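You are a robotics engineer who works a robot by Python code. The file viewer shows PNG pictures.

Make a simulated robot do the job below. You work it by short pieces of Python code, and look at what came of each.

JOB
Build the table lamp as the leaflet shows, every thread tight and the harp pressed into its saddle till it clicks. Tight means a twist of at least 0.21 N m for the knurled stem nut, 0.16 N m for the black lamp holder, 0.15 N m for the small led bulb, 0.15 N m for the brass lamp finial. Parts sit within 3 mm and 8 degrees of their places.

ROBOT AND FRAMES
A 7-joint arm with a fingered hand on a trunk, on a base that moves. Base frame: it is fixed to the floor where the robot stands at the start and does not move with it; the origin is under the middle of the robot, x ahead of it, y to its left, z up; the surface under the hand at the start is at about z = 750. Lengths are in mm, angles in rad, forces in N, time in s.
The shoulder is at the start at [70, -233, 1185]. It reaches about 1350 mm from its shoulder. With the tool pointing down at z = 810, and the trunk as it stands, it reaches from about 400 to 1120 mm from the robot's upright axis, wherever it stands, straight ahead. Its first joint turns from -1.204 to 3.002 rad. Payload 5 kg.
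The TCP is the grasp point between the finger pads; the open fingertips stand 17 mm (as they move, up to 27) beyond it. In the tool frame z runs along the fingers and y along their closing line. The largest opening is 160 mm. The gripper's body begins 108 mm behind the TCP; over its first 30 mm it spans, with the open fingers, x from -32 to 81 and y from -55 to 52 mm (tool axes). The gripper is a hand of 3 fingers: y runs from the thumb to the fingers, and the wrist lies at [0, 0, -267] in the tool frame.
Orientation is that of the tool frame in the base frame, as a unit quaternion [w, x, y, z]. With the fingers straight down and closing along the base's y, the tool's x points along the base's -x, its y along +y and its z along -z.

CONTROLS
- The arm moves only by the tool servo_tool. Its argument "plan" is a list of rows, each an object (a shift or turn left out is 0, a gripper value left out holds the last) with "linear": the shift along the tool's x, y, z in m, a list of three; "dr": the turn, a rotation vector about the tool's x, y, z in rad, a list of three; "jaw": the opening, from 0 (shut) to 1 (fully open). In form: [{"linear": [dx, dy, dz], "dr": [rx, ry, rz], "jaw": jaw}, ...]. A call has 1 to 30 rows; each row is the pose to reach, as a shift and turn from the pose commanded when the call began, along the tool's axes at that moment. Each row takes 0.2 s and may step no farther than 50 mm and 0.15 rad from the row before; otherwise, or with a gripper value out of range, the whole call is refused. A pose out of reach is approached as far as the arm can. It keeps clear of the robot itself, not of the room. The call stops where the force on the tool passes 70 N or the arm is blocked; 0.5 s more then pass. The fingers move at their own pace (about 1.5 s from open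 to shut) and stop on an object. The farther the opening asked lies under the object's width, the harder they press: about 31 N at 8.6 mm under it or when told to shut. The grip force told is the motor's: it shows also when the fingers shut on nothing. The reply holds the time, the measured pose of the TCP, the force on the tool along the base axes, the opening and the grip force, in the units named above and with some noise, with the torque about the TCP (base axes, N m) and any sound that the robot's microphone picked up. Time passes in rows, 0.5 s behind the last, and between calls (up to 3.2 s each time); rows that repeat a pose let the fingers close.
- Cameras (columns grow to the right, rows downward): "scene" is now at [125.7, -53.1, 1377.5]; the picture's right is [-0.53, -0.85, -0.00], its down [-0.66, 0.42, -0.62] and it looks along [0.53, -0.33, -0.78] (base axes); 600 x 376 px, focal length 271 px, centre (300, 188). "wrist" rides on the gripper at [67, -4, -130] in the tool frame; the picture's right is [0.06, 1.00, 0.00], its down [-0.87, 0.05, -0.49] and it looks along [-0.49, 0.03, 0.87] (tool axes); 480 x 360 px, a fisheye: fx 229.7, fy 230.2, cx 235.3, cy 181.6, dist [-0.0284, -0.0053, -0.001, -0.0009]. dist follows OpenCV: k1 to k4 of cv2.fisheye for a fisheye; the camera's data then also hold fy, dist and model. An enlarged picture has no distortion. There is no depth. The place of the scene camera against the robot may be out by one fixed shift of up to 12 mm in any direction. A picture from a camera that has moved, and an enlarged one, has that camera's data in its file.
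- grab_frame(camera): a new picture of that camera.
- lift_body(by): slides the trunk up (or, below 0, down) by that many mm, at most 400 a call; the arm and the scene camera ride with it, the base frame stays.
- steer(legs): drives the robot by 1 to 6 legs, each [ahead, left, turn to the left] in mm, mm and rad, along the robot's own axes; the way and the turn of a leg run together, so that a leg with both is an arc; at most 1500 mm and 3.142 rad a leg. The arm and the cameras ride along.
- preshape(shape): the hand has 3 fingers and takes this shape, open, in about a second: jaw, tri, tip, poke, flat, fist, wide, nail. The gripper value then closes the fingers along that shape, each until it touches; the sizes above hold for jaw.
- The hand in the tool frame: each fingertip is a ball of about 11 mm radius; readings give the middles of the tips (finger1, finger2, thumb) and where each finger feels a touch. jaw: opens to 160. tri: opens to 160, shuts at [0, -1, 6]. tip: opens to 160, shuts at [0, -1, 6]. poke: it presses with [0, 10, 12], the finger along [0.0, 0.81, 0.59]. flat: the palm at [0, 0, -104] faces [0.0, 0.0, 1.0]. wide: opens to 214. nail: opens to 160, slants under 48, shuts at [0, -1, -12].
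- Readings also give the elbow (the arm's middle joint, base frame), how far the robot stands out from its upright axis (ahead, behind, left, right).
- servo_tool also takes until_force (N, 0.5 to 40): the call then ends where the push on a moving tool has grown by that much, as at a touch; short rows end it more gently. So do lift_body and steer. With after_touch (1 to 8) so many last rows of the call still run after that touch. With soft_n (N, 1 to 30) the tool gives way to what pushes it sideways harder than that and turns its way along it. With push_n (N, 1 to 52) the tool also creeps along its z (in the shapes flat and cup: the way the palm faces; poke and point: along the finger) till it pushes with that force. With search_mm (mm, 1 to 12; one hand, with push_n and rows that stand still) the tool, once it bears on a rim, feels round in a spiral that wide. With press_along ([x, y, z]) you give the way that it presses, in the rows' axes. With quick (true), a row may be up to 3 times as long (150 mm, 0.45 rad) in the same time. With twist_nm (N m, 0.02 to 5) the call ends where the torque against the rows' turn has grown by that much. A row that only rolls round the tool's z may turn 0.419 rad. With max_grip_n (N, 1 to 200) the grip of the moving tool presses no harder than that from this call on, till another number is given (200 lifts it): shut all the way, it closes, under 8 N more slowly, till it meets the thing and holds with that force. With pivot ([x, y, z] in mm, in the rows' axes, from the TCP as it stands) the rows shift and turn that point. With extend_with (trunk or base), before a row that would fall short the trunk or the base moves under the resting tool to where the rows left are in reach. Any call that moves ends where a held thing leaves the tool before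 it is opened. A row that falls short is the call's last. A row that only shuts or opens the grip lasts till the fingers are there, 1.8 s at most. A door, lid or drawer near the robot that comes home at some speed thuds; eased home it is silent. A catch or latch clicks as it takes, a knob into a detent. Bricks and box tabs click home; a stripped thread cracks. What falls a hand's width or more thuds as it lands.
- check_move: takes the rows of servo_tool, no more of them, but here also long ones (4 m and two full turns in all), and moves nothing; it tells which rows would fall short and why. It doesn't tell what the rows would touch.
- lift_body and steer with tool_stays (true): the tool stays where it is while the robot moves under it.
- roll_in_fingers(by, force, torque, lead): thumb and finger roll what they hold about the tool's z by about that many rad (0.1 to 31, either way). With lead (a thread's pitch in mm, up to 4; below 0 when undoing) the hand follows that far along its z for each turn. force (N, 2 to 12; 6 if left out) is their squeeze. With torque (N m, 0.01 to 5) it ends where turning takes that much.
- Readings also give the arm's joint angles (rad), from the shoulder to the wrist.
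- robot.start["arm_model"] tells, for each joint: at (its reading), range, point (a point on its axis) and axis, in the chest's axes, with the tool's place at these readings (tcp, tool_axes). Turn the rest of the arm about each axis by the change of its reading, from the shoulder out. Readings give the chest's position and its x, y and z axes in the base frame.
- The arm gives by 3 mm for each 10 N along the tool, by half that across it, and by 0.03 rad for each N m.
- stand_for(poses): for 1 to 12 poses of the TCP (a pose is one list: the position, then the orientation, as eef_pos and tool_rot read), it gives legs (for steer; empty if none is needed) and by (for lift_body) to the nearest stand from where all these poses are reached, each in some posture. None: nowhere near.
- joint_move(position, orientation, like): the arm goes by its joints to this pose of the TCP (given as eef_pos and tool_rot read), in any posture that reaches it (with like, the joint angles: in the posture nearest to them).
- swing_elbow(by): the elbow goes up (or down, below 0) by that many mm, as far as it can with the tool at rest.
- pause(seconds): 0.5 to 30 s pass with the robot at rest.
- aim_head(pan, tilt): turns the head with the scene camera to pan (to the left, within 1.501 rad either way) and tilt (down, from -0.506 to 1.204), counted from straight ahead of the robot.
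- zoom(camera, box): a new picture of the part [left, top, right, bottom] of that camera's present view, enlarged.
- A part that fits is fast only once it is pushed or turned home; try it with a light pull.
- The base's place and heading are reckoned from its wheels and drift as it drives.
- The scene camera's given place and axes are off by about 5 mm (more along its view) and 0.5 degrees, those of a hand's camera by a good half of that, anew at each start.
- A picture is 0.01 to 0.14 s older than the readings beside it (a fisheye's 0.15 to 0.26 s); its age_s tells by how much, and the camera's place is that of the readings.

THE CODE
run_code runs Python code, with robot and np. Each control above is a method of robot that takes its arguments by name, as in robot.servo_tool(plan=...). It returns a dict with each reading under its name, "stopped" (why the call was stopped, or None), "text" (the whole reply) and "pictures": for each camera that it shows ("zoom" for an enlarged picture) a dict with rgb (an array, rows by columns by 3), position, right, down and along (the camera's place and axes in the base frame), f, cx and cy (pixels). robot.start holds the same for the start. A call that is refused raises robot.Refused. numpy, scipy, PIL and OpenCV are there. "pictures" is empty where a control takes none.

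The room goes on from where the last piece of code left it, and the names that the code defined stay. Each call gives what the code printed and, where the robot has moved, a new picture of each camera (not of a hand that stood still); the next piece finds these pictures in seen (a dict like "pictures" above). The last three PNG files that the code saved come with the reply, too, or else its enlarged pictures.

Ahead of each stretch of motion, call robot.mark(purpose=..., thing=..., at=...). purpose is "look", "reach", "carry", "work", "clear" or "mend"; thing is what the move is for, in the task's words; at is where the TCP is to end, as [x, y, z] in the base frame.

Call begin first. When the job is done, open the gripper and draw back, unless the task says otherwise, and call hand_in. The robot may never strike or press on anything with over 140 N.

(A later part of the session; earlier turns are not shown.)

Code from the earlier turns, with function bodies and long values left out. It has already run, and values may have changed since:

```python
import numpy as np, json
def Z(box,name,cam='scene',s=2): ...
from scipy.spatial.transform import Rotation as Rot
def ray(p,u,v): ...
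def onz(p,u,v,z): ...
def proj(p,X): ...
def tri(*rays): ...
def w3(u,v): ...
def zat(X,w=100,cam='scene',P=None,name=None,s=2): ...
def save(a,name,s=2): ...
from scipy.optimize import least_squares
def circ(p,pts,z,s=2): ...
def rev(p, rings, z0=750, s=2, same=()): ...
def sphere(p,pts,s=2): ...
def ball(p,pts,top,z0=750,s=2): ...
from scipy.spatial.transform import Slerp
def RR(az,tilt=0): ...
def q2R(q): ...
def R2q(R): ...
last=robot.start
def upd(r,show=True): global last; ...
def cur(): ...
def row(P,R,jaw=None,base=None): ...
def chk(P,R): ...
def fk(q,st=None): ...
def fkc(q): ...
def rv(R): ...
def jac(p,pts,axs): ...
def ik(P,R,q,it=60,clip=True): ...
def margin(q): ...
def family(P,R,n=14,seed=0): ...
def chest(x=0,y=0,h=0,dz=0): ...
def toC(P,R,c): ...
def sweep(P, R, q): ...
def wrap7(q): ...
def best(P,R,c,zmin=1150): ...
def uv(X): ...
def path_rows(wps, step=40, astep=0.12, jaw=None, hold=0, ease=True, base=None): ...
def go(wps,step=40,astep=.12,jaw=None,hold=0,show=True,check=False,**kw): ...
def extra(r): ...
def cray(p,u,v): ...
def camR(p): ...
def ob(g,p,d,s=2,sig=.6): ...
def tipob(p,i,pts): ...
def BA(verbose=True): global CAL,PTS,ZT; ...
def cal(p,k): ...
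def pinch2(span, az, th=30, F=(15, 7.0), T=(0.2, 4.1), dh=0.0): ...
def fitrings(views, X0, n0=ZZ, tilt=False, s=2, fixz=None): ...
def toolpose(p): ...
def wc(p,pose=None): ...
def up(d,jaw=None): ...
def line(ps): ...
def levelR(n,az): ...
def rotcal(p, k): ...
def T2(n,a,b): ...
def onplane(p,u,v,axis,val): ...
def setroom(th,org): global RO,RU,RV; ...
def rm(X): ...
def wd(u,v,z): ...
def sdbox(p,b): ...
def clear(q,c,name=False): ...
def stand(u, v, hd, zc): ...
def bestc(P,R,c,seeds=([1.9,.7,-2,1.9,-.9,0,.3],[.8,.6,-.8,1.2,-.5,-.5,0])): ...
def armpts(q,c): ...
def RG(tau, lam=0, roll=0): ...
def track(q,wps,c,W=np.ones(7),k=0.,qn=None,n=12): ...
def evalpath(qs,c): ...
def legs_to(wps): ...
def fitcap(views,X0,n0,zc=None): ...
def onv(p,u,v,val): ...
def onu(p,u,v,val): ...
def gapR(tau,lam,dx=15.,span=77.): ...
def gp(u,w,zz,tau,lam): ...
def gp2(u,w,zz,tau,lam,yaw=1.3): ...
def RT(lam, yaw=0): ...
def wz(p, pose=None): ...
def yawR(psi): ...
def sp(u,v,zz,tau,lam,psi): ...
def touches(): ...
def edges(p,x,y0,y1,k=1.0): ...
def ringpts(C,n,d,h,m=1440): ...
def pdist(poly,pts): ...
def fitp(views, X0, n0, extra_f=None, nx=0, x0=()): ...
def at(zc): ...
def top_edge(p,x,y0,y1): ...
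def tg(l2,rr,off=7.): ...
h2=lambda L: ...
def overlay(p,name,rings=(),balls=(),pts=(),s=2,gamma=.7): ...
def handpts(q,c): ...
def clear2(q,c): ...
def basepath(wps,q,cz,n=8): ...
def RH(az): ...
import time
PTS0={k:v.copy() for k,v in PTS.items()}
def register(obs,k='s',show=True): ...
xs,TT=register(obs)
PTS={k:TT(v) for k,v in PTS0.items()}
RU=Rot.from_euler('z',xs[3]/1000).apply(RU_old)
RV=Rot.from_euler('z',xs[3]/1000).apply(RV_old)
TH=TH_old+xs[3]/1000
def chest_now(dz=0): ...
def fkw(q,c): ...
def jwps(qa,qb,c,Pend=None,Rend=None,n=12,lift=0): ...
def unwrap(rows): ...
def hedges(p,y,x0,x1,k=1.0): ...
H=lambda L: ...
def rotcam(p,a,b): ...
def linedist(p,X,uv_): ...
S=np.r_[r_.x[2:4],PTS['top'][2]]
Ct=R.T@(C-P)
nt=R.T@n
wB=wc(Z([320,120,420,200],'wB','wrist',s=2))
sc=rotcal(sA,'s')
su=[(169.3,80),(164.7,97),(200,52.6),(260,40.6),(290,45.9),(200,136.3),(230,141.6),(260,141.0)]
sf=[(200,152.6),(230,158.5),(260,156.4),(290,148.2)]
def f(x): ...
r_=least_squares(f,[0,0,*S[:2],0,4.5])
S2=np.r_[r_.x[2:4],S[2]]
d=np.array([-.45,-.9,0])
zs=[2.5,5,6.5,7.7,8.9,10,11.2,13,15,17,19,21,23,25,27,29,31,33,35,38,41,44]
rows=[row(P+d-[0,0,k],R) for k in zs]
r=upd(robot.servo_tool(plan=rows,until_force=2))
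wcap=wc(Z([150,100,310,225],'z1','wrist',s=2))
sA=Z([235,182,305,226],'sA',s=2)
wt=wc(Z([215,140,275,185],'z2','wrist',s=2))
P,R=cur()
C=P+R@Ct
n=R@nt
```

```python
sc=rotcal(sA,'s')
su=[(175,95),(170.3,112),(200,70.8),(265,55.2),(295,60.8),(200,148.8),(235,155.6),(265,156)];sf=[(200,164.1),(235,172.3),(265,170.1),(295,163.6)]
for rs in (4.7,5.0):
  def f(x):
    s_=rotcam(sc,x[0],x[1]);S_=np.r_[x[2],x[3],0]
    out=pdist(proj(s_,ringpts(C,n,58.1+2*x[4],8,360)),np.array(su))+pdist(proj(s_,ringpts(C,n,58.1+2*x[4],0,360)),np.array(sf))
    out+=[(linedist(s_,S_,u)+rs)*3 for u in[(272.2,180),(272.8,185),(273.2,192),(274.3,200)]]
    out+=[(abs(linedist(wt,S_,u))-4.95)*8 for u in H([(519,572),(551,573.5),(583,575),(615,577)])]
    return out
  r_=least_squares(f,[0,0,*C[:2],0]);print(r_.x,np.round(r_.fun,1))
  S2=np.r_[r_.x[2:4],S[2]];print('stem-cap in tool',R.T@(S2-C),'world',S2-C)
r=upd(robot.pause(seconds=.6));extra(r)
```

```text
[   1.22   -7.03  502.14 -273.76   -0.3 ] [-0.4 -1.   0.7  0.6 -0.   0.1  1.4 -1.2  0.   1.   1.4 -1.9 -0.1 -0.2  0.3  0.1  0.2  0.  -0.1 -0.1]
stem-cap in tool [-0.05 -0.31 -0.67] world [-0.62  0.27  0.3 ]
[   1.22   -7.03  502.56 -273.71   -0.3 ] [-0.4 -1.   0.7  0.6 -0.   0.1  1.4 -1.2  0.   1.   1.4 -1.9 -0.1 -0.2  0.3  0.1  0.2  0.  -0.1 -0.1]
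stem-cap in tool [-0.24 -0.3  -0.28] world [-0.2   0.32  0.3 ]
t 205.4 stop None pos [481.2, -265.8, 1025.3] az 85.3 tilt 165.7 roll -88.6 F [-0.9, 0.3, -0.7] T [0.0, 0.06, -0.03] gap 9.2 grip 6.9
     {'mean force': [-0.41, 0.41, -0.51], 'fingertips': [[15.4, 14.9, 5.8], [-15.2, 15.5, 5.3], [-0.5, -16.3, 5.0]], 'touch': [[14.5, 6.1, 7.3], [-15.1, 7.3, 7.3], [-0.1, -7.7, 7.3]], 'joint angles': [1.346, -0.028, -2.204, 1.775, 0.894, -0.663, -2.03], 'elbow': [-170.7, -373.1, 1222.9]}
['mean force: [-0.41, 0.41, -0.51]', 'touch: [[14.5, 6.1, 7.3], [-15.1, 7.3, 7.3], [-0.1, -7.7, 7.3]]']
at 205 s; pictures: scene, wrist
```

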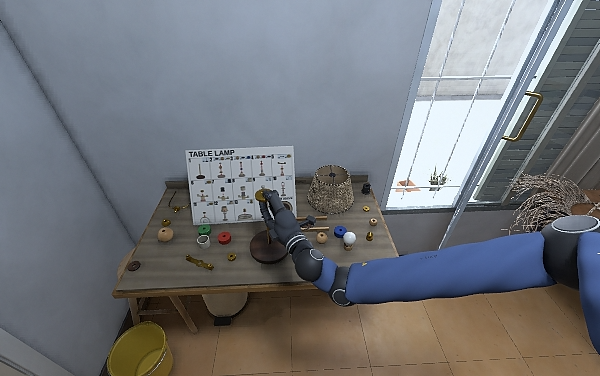

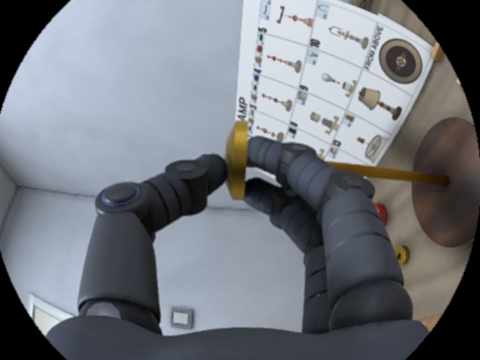

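```python
P,R=cur()
d=np.array([-.45,.3,0])
zs=[.5,1.5,3,4.5,6,8,10,12,14,16,18,20,22,24,26,28,30,32,34,37,40]
rows=[row(P+d-[0,0,k],R) for k in zs]
r=upd(robot.servo_tool(plan=rows,until_force=3));extra(r)
P,R=cur();print('cap bottom z',(P+R@Ct)[2])
wcap=wc(Z([150,100,310,225],'z1','wrist',s=2))
```

```text
t 210.0 stop None pos [479.0, -265.0, 985.6] az 82.8 tilt 168.2 roll -88.6 F [0.0, -1.5, -0.6] T [-0.03, 0.02, -0.04] gap 7.0 grip 6.8
     {'fingertips': [[14.8, 14.6, 6.9], [-15.2, 15.5, 5.3], [-0.5, -16.3, 5.0]], 'touch': [[14.3, 7.2, 8.1], [-15.4, 7.8, 7.4], [-0.5, -7.5, 6.7]], 'joint angles': [1.251, -0.009, -2.18, 1.724, 0.885, -0.593, -2.084], 'elbow': [-181.8, -361.5, 1175.7], "joints allow a turn about the tool's z of": [5.76, -1.222]}
['touch: [[14.3, 7.2, 8.1], [-15.4, 7.8, 7.4], [-0.5, -7.5, 6.7]]', "joints allow a turn about the tool's z of: [5.76, -1.222]"]
cap bottom z 979.2054690908537
at 210 s; pictures: scene, wrist, z1.png
```

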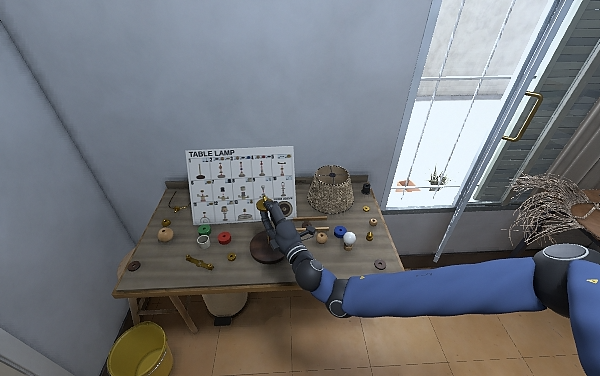

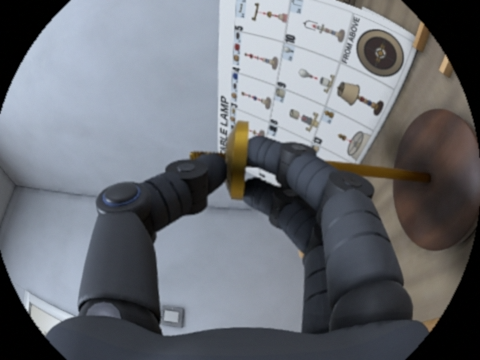

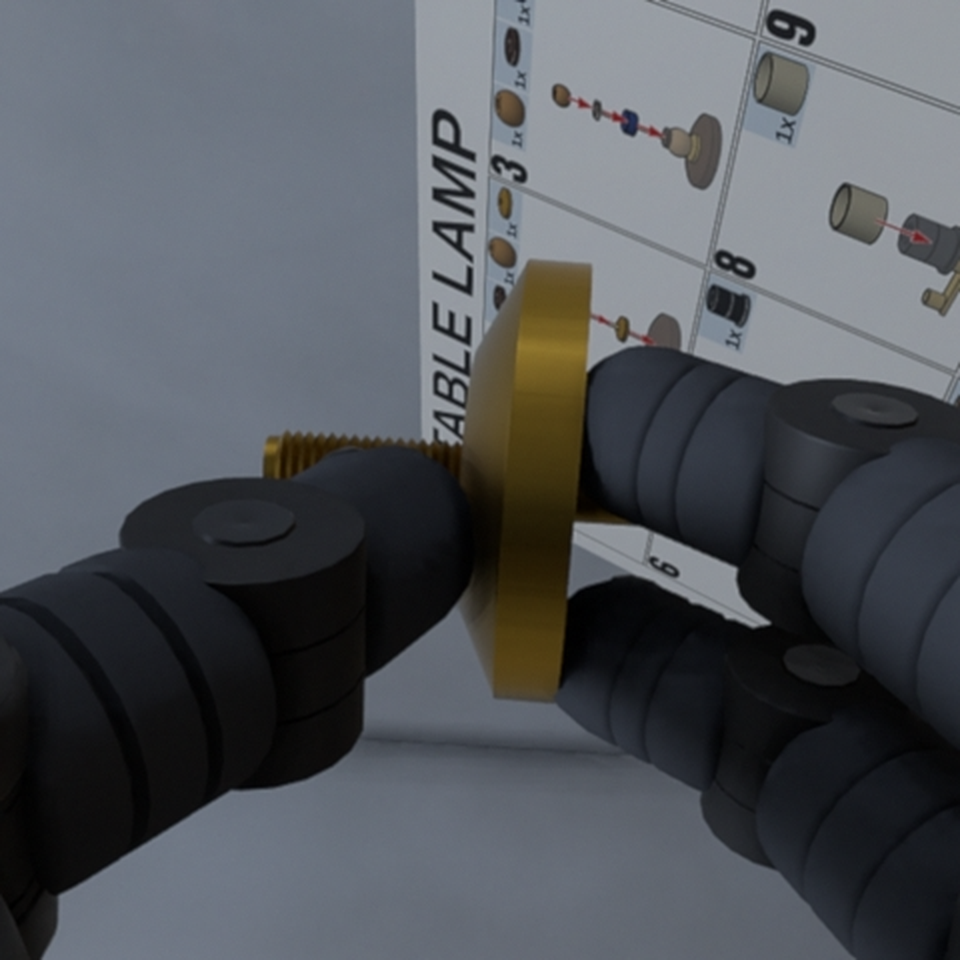

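```python
P,R=cur();wf=wc(robot.grab_frame(camera='wrist')['pictures']['wrist'])
def onx(p,u,v,x):
    o,d=ray(p,u,v);o=R.T@(o-P);d=R.T@d;return o+d*(x-o[0])/d[0]
for nm,uv_,x in [('k1',(296,148),26),('k2',(353,182),28),('k1 rim',(313,152),26),('k2 rim',(375,188),28),('prox',(402,270),15),('base',(412,310),15)]:print(nm,onx(wf,*uv_,x))
save(wf['rgb'],'w0',2)
```

```text
k1 [ 26.    32.6  -11.31]
k2 [ 28.    49.16 -52.  ]
k1 rim [ 26.    41.83 -15.23]
k2 rim [ 28.    59.34 -56.24]
prox [ 15.    59.33 -92.74]
base [  15.     54.53 -110.36]
at 210 s; pictures: w0.png
```

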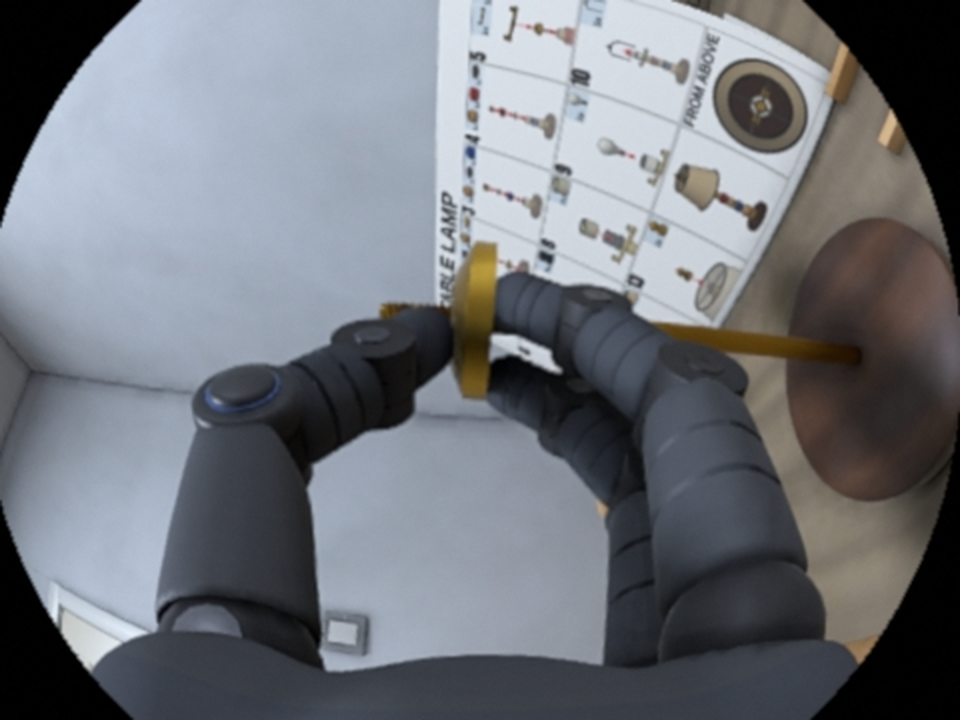

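```python
P,R=cur()
D=P[2]-851
zs=np.linspace(0,D,15)[1:]
rows=[row(P-[0,0,k],R) for k in zs]
print(robot.check_move(plan=rows)['text'][:100])
r=upd(robot.servo_tool(plan=rows,until_force=4));extra(r)
wcap=wc(Z([150,100,310,225],'z1','wrist',s=2))
```

```text
every row is in reach
fingertips at the last pose, as now bent (base frame): [[482.0, -282.0, 835.0]
t 215.7 stop None pos [479.7, -265.6, 849.1] az 96.1 tilt 154.8 roll -88.5 F [-0.2, -0.7, -0.4] T [0.0, -0.01, -0.05] gap 7.9 grip 6.9
     {'fingertips': [[14.8, 14.6, 6.9], [-14.9, 16.8, 6.1], [-0.5, -16.3, 5.0]], 'touch': [[15.1, 7.8, 7.2], [-15.3, 7.0, 6.9], [-0.3, -6.7, 7.4]], 'joint angles': [1.018, -0.007, -2.161, 1.494, 0.881, -0.382, -2.131], 'elbow': [-194.3, -304.9, 1059.2], "joints allow a turn about the tool's z of": [5.236, -1.047]}
['touch: [[15.1, 7.8, 7.2], [-15.3, 7.0, 6.9], [-0.3, -6.7, 7.4]]', "joints allow a turn about the tool's z of: [5.236, -1.047]"]
at 216 s; pictures: scene, wrist, z1.png
```

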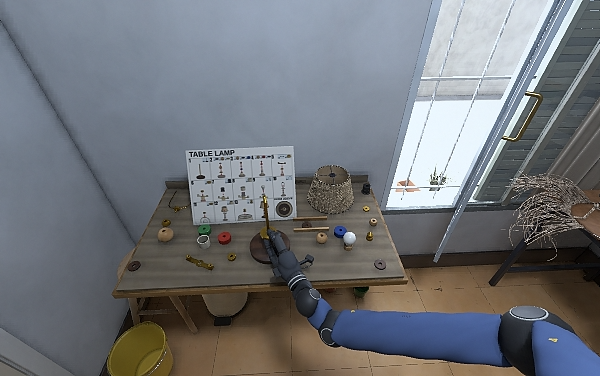

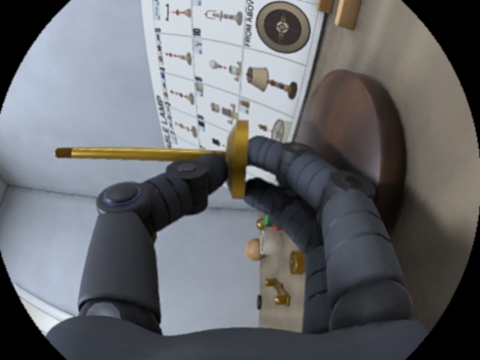

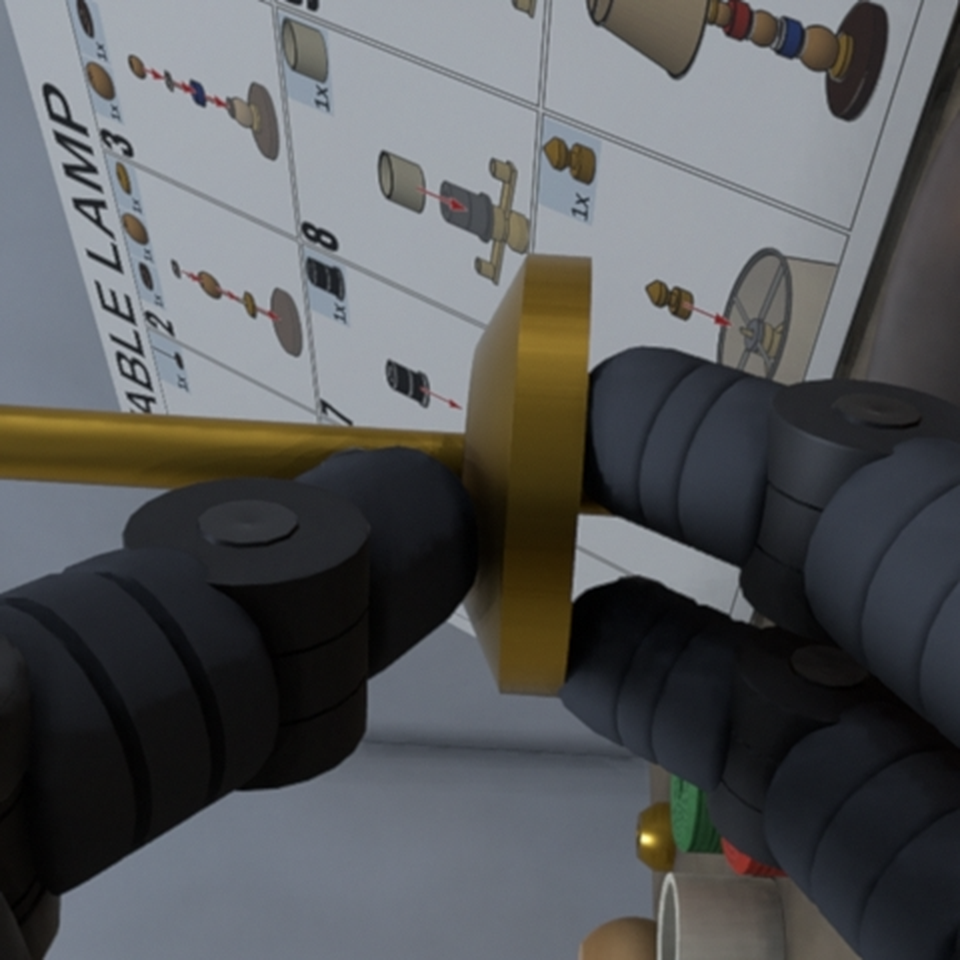

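```python
P,R=cur()
robot.mark(purpose='clear',thing='brass base cap',at=[float(v) for v in P-R[:,2]*70+[0,0,25]])
rows=[row(P+[0,0,1.5],R,19/160),row(P+[0,0,2],R,22/160)]+[row(P-R[:,2]*k+[0,0,h],R,22/160) for k,h in[(5,2),(12,2),(21,2),(35,4),(55,14),(70,25)]]
r=upd(robot.servo_tool(plan=rows));extra(r)
sA=Z([235,222,305,266],'sA',s=2)
```

```text
t 218.5 stop None pos [413.4, -243.3, 873.2] az 89.9 tilt 161.0 roll -88.6 F [0.3, 0.0, 0.0] T [0.01, -0.01, 0.01] gap 24.4 grip 0.0
     {'fingertips': [[15.9, 22.2, 5.9], [-15.0, 21.3, 6.6], [-0.9, -23.3, 3.6]], 'joint angles': [1.033, 0.098, -2.18, 1.682, 0.939, -0.405, -2.243], 'elbow': [-252.6, -318.5, 1066.0], "joints allow a turn about the tool's z of": [6.109, -0.873]}
["joints allow a turn about the tool's z of: [6.109, -0.873]"]
at 219 s; pictures: scene, wrist, sA.png
```

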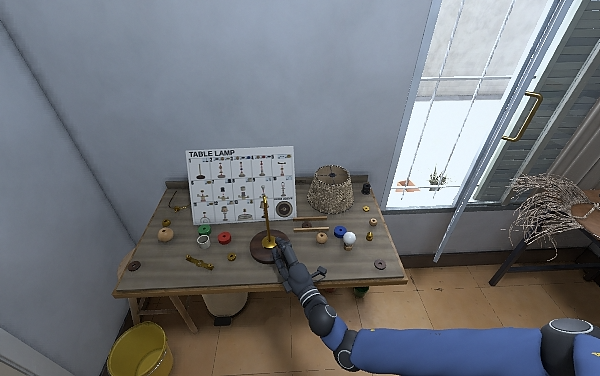

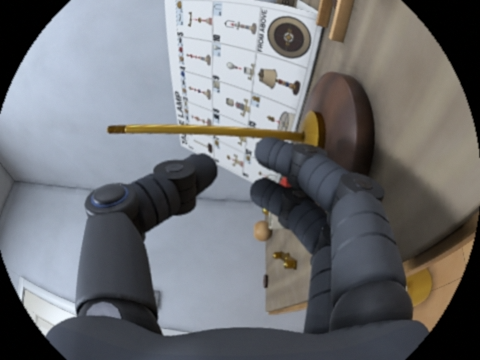

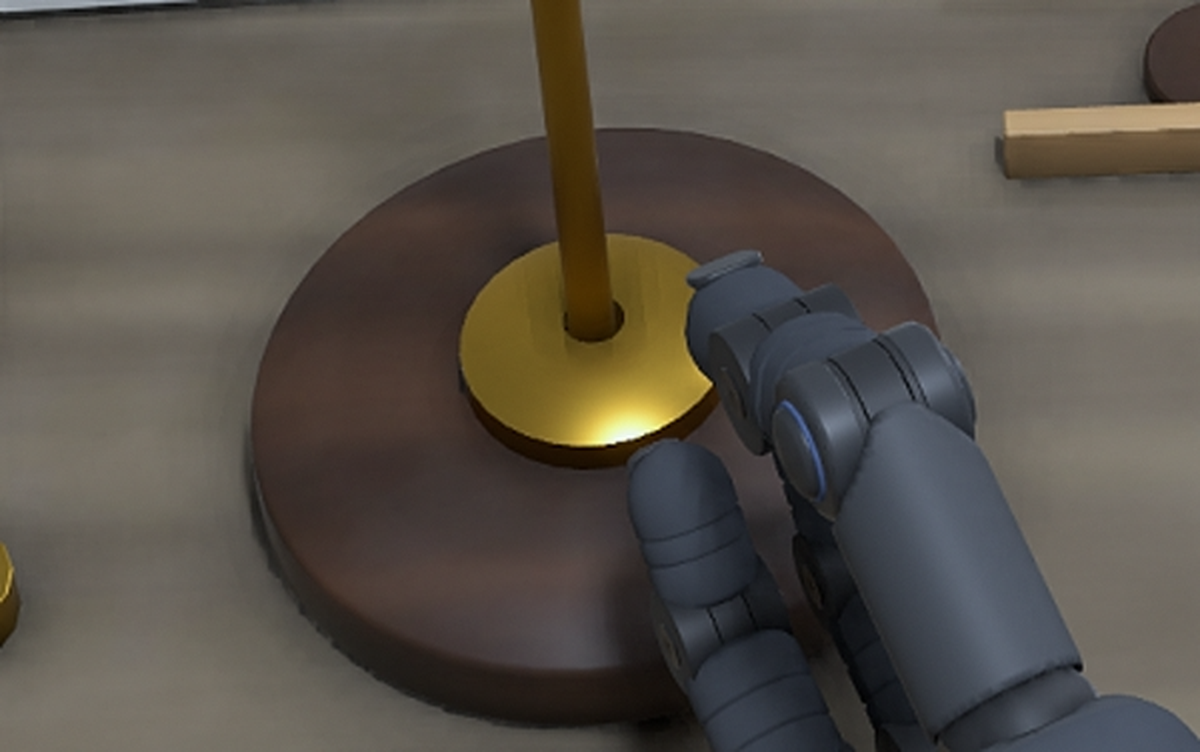

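```python
EXTRA0={'bulb':np.array([261,-472,817.]),'finial':np.array([223,-561,790.]),'harp':np.array([985,-150,770.])}
for k,v in EXTRA0.items():PTS0[k]=v;PTS[k]=TT(v)
for k,v in PTS.items():print(k,rm(v).round())
AZU=np.degrees(np.arctan2(RU[1],RU[0]))%360;print(AZU)
def RA(a,tilt=0): return RR(AZU+a,tilt)   # a: camera direction, room degrees from +u
jobs=[('ballL',785,0,25),('discL',765,0,0),('blue',780,0,0),('discM',765,-90,0),('ballM',785,0,0),('disc3',765,0,0),('red',780,0,0),('ballS',780,0,0),('neck',770,0,0),('sad',770,-25,0),('nut',770,0,0),('holder',790,0,0),('sleeve',785,0,0),('washer',765,0,0),('top',1050,0,0),('top',1060,0,25),('top',830,0,25),('top',915,0,0)]
def bestq(P,R,c,q=None):
    Pc,Rc=toC(P,R,c);b=(-9,None)
    for q in sweep(Pc,Rc,np.array([1.9,.7,-2,1.9,-.9,0,.3]) if q is None else q):
        q=wrap7(q);e=c[1]@fkc(q)[2][3]+c[0]
        m=min(margin(q),.6)-max(0,1050-e[2])/300
        if m>b[0]:b=(m,q)
    return b
t0=time.time();res=[]
for cz in (1370,1450):
  for bu,bv in [(506,-617),(506,-480),(400,-480),(400,-400),(300,-450),(506,-400)]:
    for hd in (80,95,110):
        c0=stand(bu,bv,hd,cz);ms=[]
        for k,zz,a,ti in jobs:
            ms.append(bestq(np.r_[PTS[k][:2],zz],RA(a,ti),c0)[0])
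        res.append((round(min(ms),2),round(np.mean(ms),2),cz,bu,bv,hd,jobs[int(np.argmin(ms))]))
res.sort(key=lambda r:-r[0])
for r in res[:16]:print(r)
print(time.time()-t0)
```

```text
ballL [ 91. 265. 809.]
ballM [685. 206. 796.]
ballS [907. 275. 785.]
blue [764. 236. 784.]
cap [132. 145. 776.]
cupA [197. 162. 779.]
cupB [283. 117. 780.]
disc3 [877.  82. 769.]
discL [ 12. 146. 769.]
discM [636. 286. 769.]
foot [489. 190. 788.]
green [231. 288. 784.]
holder [934. 479. 800.]
hub [761. 449. 895.]
neck [ 63. 349. 778.]
nut [350. 155. 774.]
red [315. 241. 784.]
sad [240. 140. 765.]
sleeve [242. 223. 795.]
top [ 488.  191. 1019.]
washer [904. 364. 769.]
bulb [781. 167. 817.]
finial [871. 202. 790.]
harp [ 44. 457. 770.]
226.91295741869047
(np.float64(0.32), np.float64(0.46), 1450, 300, -450, 95, ('discL', 765, 0, 0))
(np.float64(0.3), np.float64(0.41), 1370, 300, -450, 95, ('top', 1050, 0, 0))
(np.float64(0.3), np.float64(0.47), 1450, 400, -480, 110, ('top', 1050, 0, 0))
(np.float64(0.28), np.float64(0.41), 1370, 400, -480, 110, ('top', 1050, 0, 0))
(np.float64(0.26), np.float64(0.4), 1370, 506, -480, 110, ('neck', 770, 0, 0))
(np.float64(0.23), np.float64(0.48), 1450, 300, -450, 110, ('top', 1050, 0, 0))
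(np.float64(0.18), np.float64(0.38), 1370, 400, -400, 95, ('discL', 765, 0, 0))
(np.float64(0.18), np.float64(0.42), 1450, 400, -400, 95, ('discL', 765, 0, 0))
(np.float64(0.17), np.float64(0.4), 1370, 300, -450, 110, ('top', 1050, 0, 0))
(np.float64(0.17), np.float64(0.44), 1450, 506, -480, 110, ('neck', 770, 0, 0))
(np.float64(0.17), np.float64(0.41), 1450, 506, -400, 110, ('top', 1060, 0, 25))
(np.float64(0.15), np.float64(0.44), 1450, 400, -400, 110, ('top', 1060, 0, 25))
(np.float64(0.14), np.float64(0.4), 1370, 400, -480, 95, ('neck', 770, 0, 0))
(np.float64(0.13), np.float64(0.36), 1370, 506, -400, 110, ('top', 1060, 0, 25))
(np.float64(0.11), np.float64(0.37), 1370, 400, -400, 110, ('top', 1060, 0, 25))
(np.float64(0.09), np.float64(0.43), 1450, 400, -480, 95, ('neck', 770, 0, 0))
15.931690692901611
at 219 s; pictures: none, as the robot has not moved
```

```python
for st in [(370,-460,100,1430),(400,-470,106,1430)]:
    c0=stand(*st);print(st)
    for k,zz,a,ti in jobs:
        m,q=bestq(np.r_[PTS[k][:2],zz],RA(a,ti),c0);print(' ',k,zz,round(m,2),q.round(2))
c=chest_now();q0=np.array(last['joint angles']);print(rm(cur()[0]))
for tgt_ in [wd(640,-40,1060),wd(700,0,1060)]:
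  for a in (-45,):
    qq=track(q0,[(wd(570,20,930),Slerp([0,1],Rot.from_matrix([cur()[1],RA(a,10)]))(.3).as_matrix()),(tgt_,RA(a,10))],c)
    print(round(min(margin(q) for q in qq),2),qq[-1].round(2),rm(c[1]@fkc(qq[-1])[2][3]+c[0]).round(),rm(fkw(qq[-1],stand(370,-460,100,1430))[0]).round())
```

```text
(370, -460, 100, 1430)
  ballL 785 0.6 [ 1.34  0.3  -1.92  1.49 -0.7  -0.08 -0.27]
  discL 765 0.29 [ 1.38 -0.11 -2.    1.34 -1.13 -0.1   0.07]
  blue 780 0.49 [ 1.45  1.12 -2.08  1.76 -0.97 -0.15 -0.8 ]
  discM 765 0.48 [ 1.44  0.89 -2.08  1.68 -0.97 -0.14  0.94]
  ballM 785 0.47 [ 1.43  1.05 -2.06  1.87 -1.   -0.23 -0.63]
  disc3 765 0.56 [ 1.21  1.44 -1.93  1.94 -0.9  -0.27 -0.99]
  red 780 0.42 [ 1.51  0.38 -2.15  1.68 -0.98 -0.11 -0.12]
  ballS 780 0.49 [ 1.39  1.22 -1.99  1.53 -0.98 -0.03 -1.08]
  neck 770 0.32 [ 1.37 -0.09 -1.97  0.91 -1.14  0.07 -0.34]
  sad 770 0.42 [ 1.44  0.27 -2.08  1.77 -1.05 -0.23  0.51]
  nut 770 0.41 [ 1.42  0.48 -2.07  1.86 -1.05 -0.28 -0.06]
  holder 790 0.44 [ 1.39  0.85 -2.04  0.84 -1.02  0.3  -1.3 ]
  sleeve 785 0.44 [ 1.5   0.26 -2.12  1.64 -1.   -0.1  -0.03]
  washer 765 0.49 [ 1.37  1.06 -1.99  1.28 -0.97  0.07 -1.13]
  top 1050 0.33 [ 1.98  0.76 -2.18  2.16 -1.14  0.08 -0.07]
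  top 1060 0.35 [ 1.49  1.14 -1.57  2.17 -1.11  0.09 -0.36]
  top 830 0.56 [ 1.09  1.05 -1.57  1.96 -0.88 -0.12 -0.64]
  top 915 0.38 [ 1.72  0.75 -2.16  2.06 -1.08 -0.12 -0.15]
(400, -470, 106, 1430)
  ballL 785 0.6 [ 1.34  0.37 -1.92  1.49 -0.69 -0.09 -0.23]
  discL 765 0.35 [ 1.38 -0.04 -2.    1.33 -1.12 -0.08  0.1 ]
  blue 780 0.48 [ 1.44  1.21 -2.08  1.79 -0.96 -0.17 -0.75]
  discM 765 0.47 [ 1.45  0.97 -2.09  1.71 -0.95 -0.15  0.99]
  ballM 785 0.48 [ 1.43  1.14 -2.06  1.9  -0.99 -0.24 -0.59]
  disc3 765 0.54 [ 0.16  1.51 -0.87  1.97 -0.92 -0.31 -0.96]
  red 780 0.42 [ 1.45  0.48 -2.05  1.67 -1.04 -0.15 -0.11]
  ballS 780 0.51 [ 1.38  1.32 -2.    1.58 -0.96 -0.05 -1.03]
  neck 770 0.38 [ 1.41 -0.03 -2.06  0.93 -1.08  0.15 -0.26]
  sad 770 0.42 [ 1.44  0.34 -2.08  1.77 -1.04 -0.22  0.55]
  nut 770 0.42 [ 1.42  0.55 -2.07  1.87 -1.05 -0.28 -0.01]
  holder 790 0.45 [ 1.38  0.98 -2.02  0.93 -1.01  0.26 -1.24]
  sleeve 785 0.44 [ 1.51  0.33 -2.12  1.64 -1.   -0.1   0.  ]
  washer 765 0.51 [ 1.36  1.17 -1.99  1.34 -0.96  0.06 -1.08]
  top 1050 0.31 [ 1.99  0.83 -2.2   2.17 -1.16  0.06 -0.03]
  top 1060 0.32 [ 1.39  1.22 -1.47  2.19 -1.14  0.06 -0.32]
  top 830 0.53 [ 0.9   1.12 -1.35  1.98 -0.93 -0.16 -0.63]
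  top 915 0.38 [ 1.72  0.82 -2.17  2.08 -1.09 -0.13 -0.1 ]
[521.74 104.94 873.2 ]
-0.75 [ 1.08 -0.11 -0.92  1.91 -2.21 -0.34  0.5 ] [ 952. -234. 1128.] [  50.   33. 1122.]
-0.73 [ 1.09 -0.05 -0.87  1.8  -2.2  -0.38  0.34] [ 982. -246. 1134.] [  63.  104. 1122.]
at 219 s; pictures: none, as the robot has not moved
```

```python
ST=(370,-460,100)
c1=stand(*ST,c[0][2])
Ph,Rh=wd(120,130,1060),RA(0,20)
m,qh=bestq(Ph,Rh,c1);print(m,qh.round(2))
W=jwps(q0,qh,c,n=10)
for s,(p_,R1) in zip(np.linspace(.1,1,10),W):
    q=q0+(qh-q0)*s;Hh=handpts(q,c);print(rm(p_).round(),'lowest',(Hh[:,2]-Hh[:,3]).min().round(),'stem dist',(np.hypot(*(Hh[:,:2]-PTS['top'][:2]).T)-Hh[:,3]).min().round(),clear(q,c,True))
rows=path_rows(W,45,.135,jaw=72/160);print(len(rows),robot.check_move(plan=rows)['text'][:200])
x,y,h=last['robot x, y, heading'];b0=np.r_[rm([x,y,0])[:2],np.degrees(h-TH)]
for s in np.linspace(0,1,7):
    b=b0+(np.array(ST)-b0)*s;print(b.round(),rm(fkw(qh,stand(*b,c[0][2]))[0]).round())
```

```text
0.4635059777746209 [ 1.81  0.37 -1.81  2.05 -0.99  0.03  0.3 ]
[512. 115. 892.] lowest 837.0 stem dist 22.0 (54, 'ours')
[508. 118. 908.] lowest 858.0 stem dist 20.0 (37, 'ours')
[510. 114. 922.] lowest 878.0 stem dist 26.0 (25, 'ours')
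[521. 105. 934.] lowest 893.0 stem dist 39.0 (17, 'ours')
[540.  91. 947.] lowest 903.0 stem dist 59.0 (15, 'ours')
[569.  74. 960.] lowest 913.0 stem dist 90.0 (23, 'ours')
[606.  53. 976.] lowest 927.0 stem dist 130.0 (53, 'ours')
[650.  30. 997.] lowest 945.0 stem dist 180.0 (93, 'ours')
[ 702.    5. 1024.] lowest 970.0 stem dist 239.0 (139, 'ours')
[ 759.  -23. 1058.] lowest 1003.0 stem dist 304.0 (190, 'ours')
18 every row is in reach
fingertips at the last pose, as now bent (base frame): [[147.0, -306.0, 1047.0], [175.0, -306.0, 1057.0], [161.0, -351.0, 1054.0]]
[ 506. -617.   54.] [ 758.  -28. 1060.]
[ 483. -591.   62.] [ 655.   27. 1060.]
[ 461. -565.   69.] [ 548.   70. 1060.]
[ 438. -538.   77.] [ 439.  102. 1060.]
[ 415. -512.   85.] [ 331.  123. 1060.]
[ 393. -486.   92.] [ 224.  132. 1060.]
[ 370. -460.  100.] [ 120.  130. 1060.]
at 219 s; pictures: scene, wrist
```

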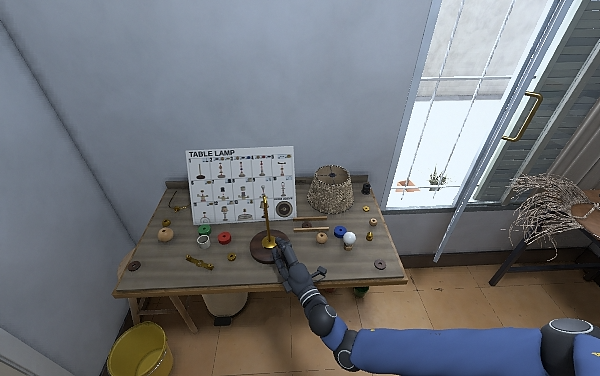

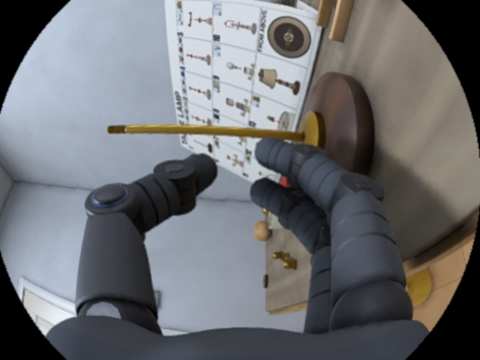

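```python
Ph=wd(75,115,1060);m,qh=bestq(Ph,Rh,c1)
W=jwps(q0,qh,c,n=10)
W=[(p_-RV*45*np.sin(np.pi*min(1,s/.8))**.8*(s<.8),R1) for s,(p_,R1) in zip(np.linspace(.1,1,10),W)]
rows=path_rows(W,45,.135)
for i,rw in enumerate(rows):
    if i>=len(rows)*.55:rw['jaw']=74/160
print(len(rows),robot.check_move(plan=rows)['text'][:30])
robot.mark(purpose='reach',thing='large ball',at=[float(v) for v in np.r_[PTS['ballL'][:2],790]])
r=upd(robot.servo_tool(plan=rows,max_grip_n=12));assert r['stopped'] is None
r=upd(robot.steer(legs=legs_to([ST])));extra(r)
r=upd(robot.aim_head(pan=-0.2,tilt=0.85))
print(rm(last['eef_pos']),last['robot x, y, heading'])
```

```text
18 every row is in reach
fingerti
t 222.7 stop None pos [202.6, -313.1, 1057.7] az 180.8 tilt 20.2 roll 0.4 F [-0.1, 0.3, 0.6] T [0.03, 0.01, 0.02] gap 73.4 grip 0.0
     {'fingertips': [[15.5, 47.6, 5.7], [-15.2, 47.6, 6.8], [0.4, -49.2, 3.7]], 'joint angles': [1.927, 0.232, -1.937, 2.014, -0.841, 0.068, 0.407], 'elbow': [-310.9, -385.7, 1552.7], "joints allow a turn about the tool's z of": [2.618, -3.665]}
t 225.6 stop None pos [734.9, 74.9, 1057.5] az 226.8 tilt 20.3 roll 0.5 F [0.6, -0.2, -0.6] T [-0.02, 0.01, -0.05] gap 73.5 grip 0.1
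     {'fingertips': [[15.5, 47.6, 5.7], [-15.2, 47.6, 6.8], [0.4, -49.2, 3.7]], 'joint angles': [1.929, 0.23, -1.937, 2.012, -0.841, 0.068, 0.405], 'elbow': [428.7, -344.4, 1553.4]}
[]
t 227.1 stop None pos [733.2, 75.1, 1057.1] az 226.7 tilt 20.3 roll 0.4 F [-0.6, 0.2, 0.0] T [0.0, -0.02, -0.01] gap 73.5 grip 0.0
     {'fingertips': [[15.5, 47.6, 5.7], [-15.2, 47.6, 6.8], [0.4, -49.2, 3.7]], 'joint angles': [1.929, 0.23, -1.937, 2.012, -0.841, 0.068, 0.405], 'elbow': [427.6, -347.9, 1552.0]}
[  70.75  120.99 1057.1 ] [107.4, 251.9, -0.577]
at 227 s; pictures: scene, wrist
```

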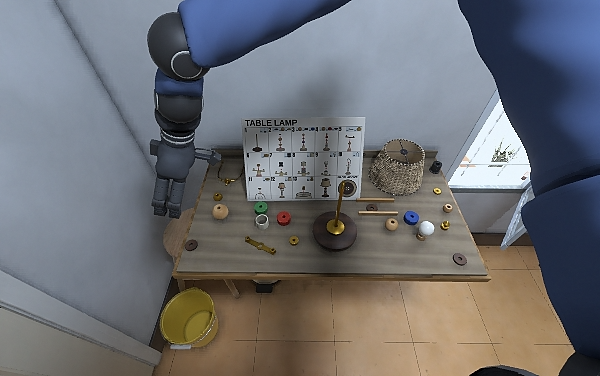

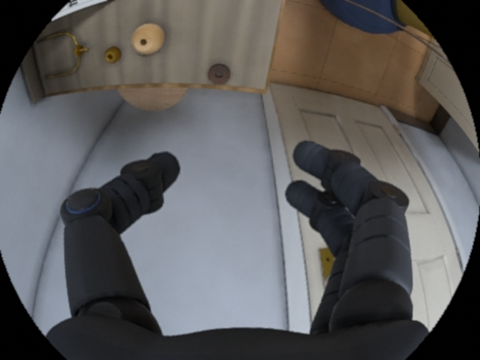

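```python
za=Z([180,175,305,260],'za',s=2);zb=Z([275,172,400,257],'zb',s=2);zc=Z([360,135,490,275],'zc',s=2)
for p_ in (za,zb,zc):
    pc=rotcal(p_,'s');print(p_['rgb'].shape,{k:(np.array(proj(pc,v)[0])*2).round().tolist() for k,v in PTS.items() if 0<proj(pc,v)[0][0]<p_['rgb'].shape[1] and 0<proj(pc,v)[0][1]<p_['rgb'].shape[0]})
```

```text
(376, 600, 3) {'ballL': [379.0, 297.0], 'cap': [454.0, 611.0], 'cupA': [635.0, 562.0], 'cupB': [860.0, 664.0], 'discL': [135.0, 626.0], 'green': [749.0, 282.0], 'neck': [363.0, 183.0], 'nut': [1046.0, 575.0], 'red': [954.0, 371.0], 'sad': [750.0, 630.0], 'sleeve': [763.0, 397.0], 'harp': [367.0, 12.0]}
(376, 600, 3) {'ballM': [1078.0, 435.0], 'cupB': [19.0, 691.0], 'discM': [895.0, 313.0], 'foot': [569.0, 493.0], 'nut': [206.0, 601.0], 'red': [113.0, 398.0], 'top': [639.0, 82.0]}
(376, 600, 3) {'ballM': [420.0, 463.0], 'ballS': [719.0, 378.0], 'blue': [524.0, 431.0], 'disc3': [781.0, 656.0], 'discM': [309.0, 389.0], 'foot': [111.0, 498.0], 'holder': [659.0, 149.0], 'hub': [478.0, 85.0], 'top': [153.0, 249.0], 'washer': [657.0, 293.0], 'bulb': [603.0, 494.0], 'finial': [710.0, 466.0]}
at 227 s; pictures: za.png, zb.png, zc.png
```

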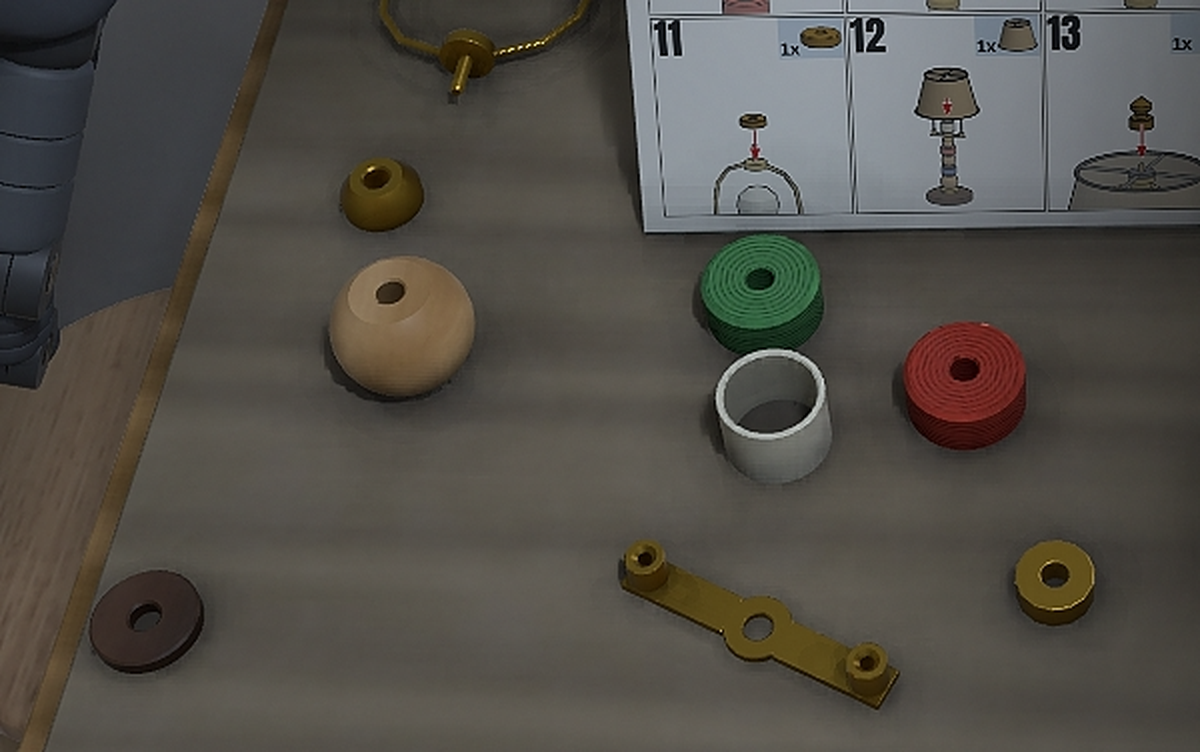

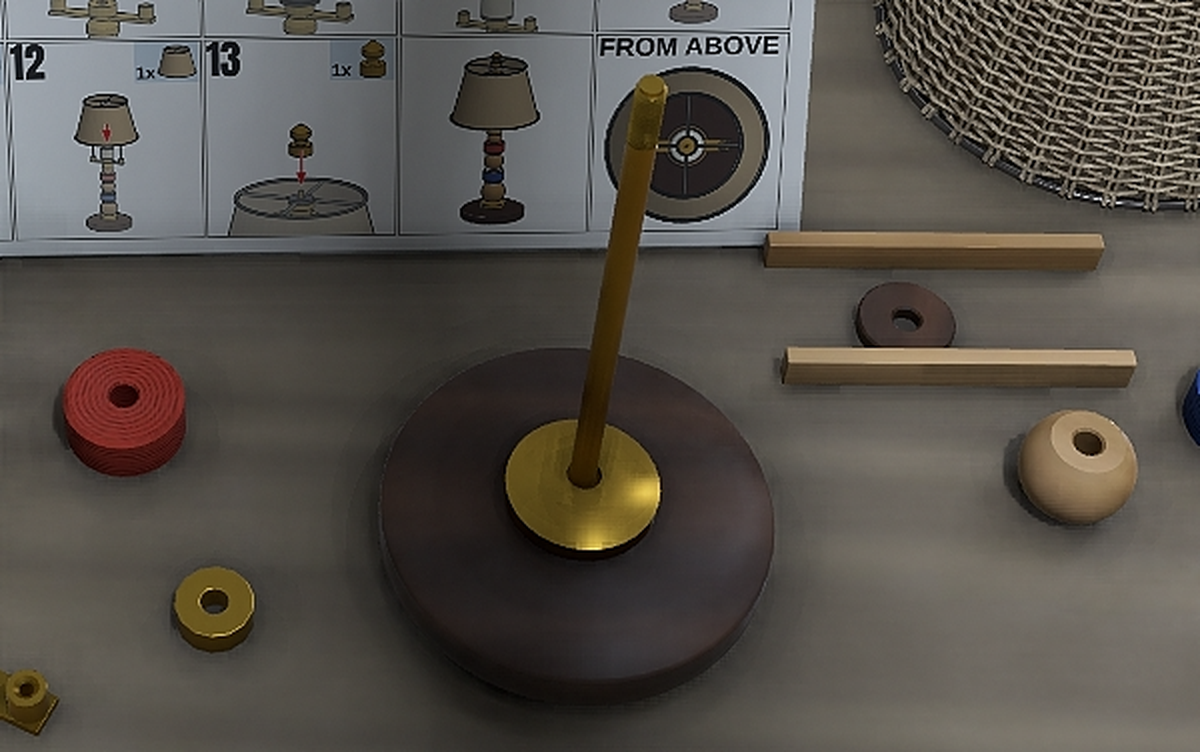

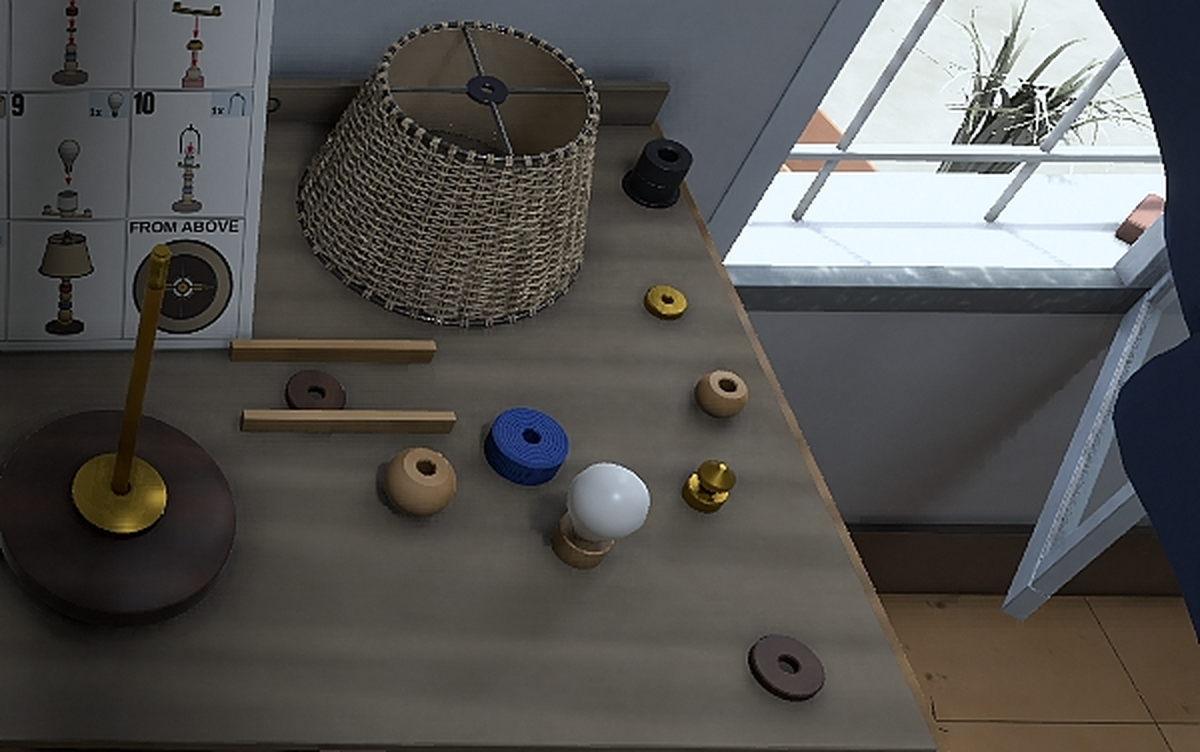

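```python
w1=wc(Z([100,15,175,70],'w1','wrist',s=2));w2=wc(Z([190,50,245,95],'w2','wrist',s=2));w3=wc(Z([35,25,100,90],'w3','wrist',s=2))
for pc in (w1,w2,w3):
    print({k:(np.array(proj(pc,v)[0])*2).round().tolist() for k,v in PTS.items() if 0<proj(pc,v)[0][0]<480 and 0<proj(pc,v)[0][1]<480})
```

```text
{'ballL': [663.0, 623.0], 'neck': [346.0, 715.0]}
{'discL': [571.0, 598.0]}
{'green': [790.0, 288.0], 'neck': [846.0, 850.0], 'harp': [680.0, 870.0]}
at 227 s; pictures: w1.png, w2.png, w3.png
```

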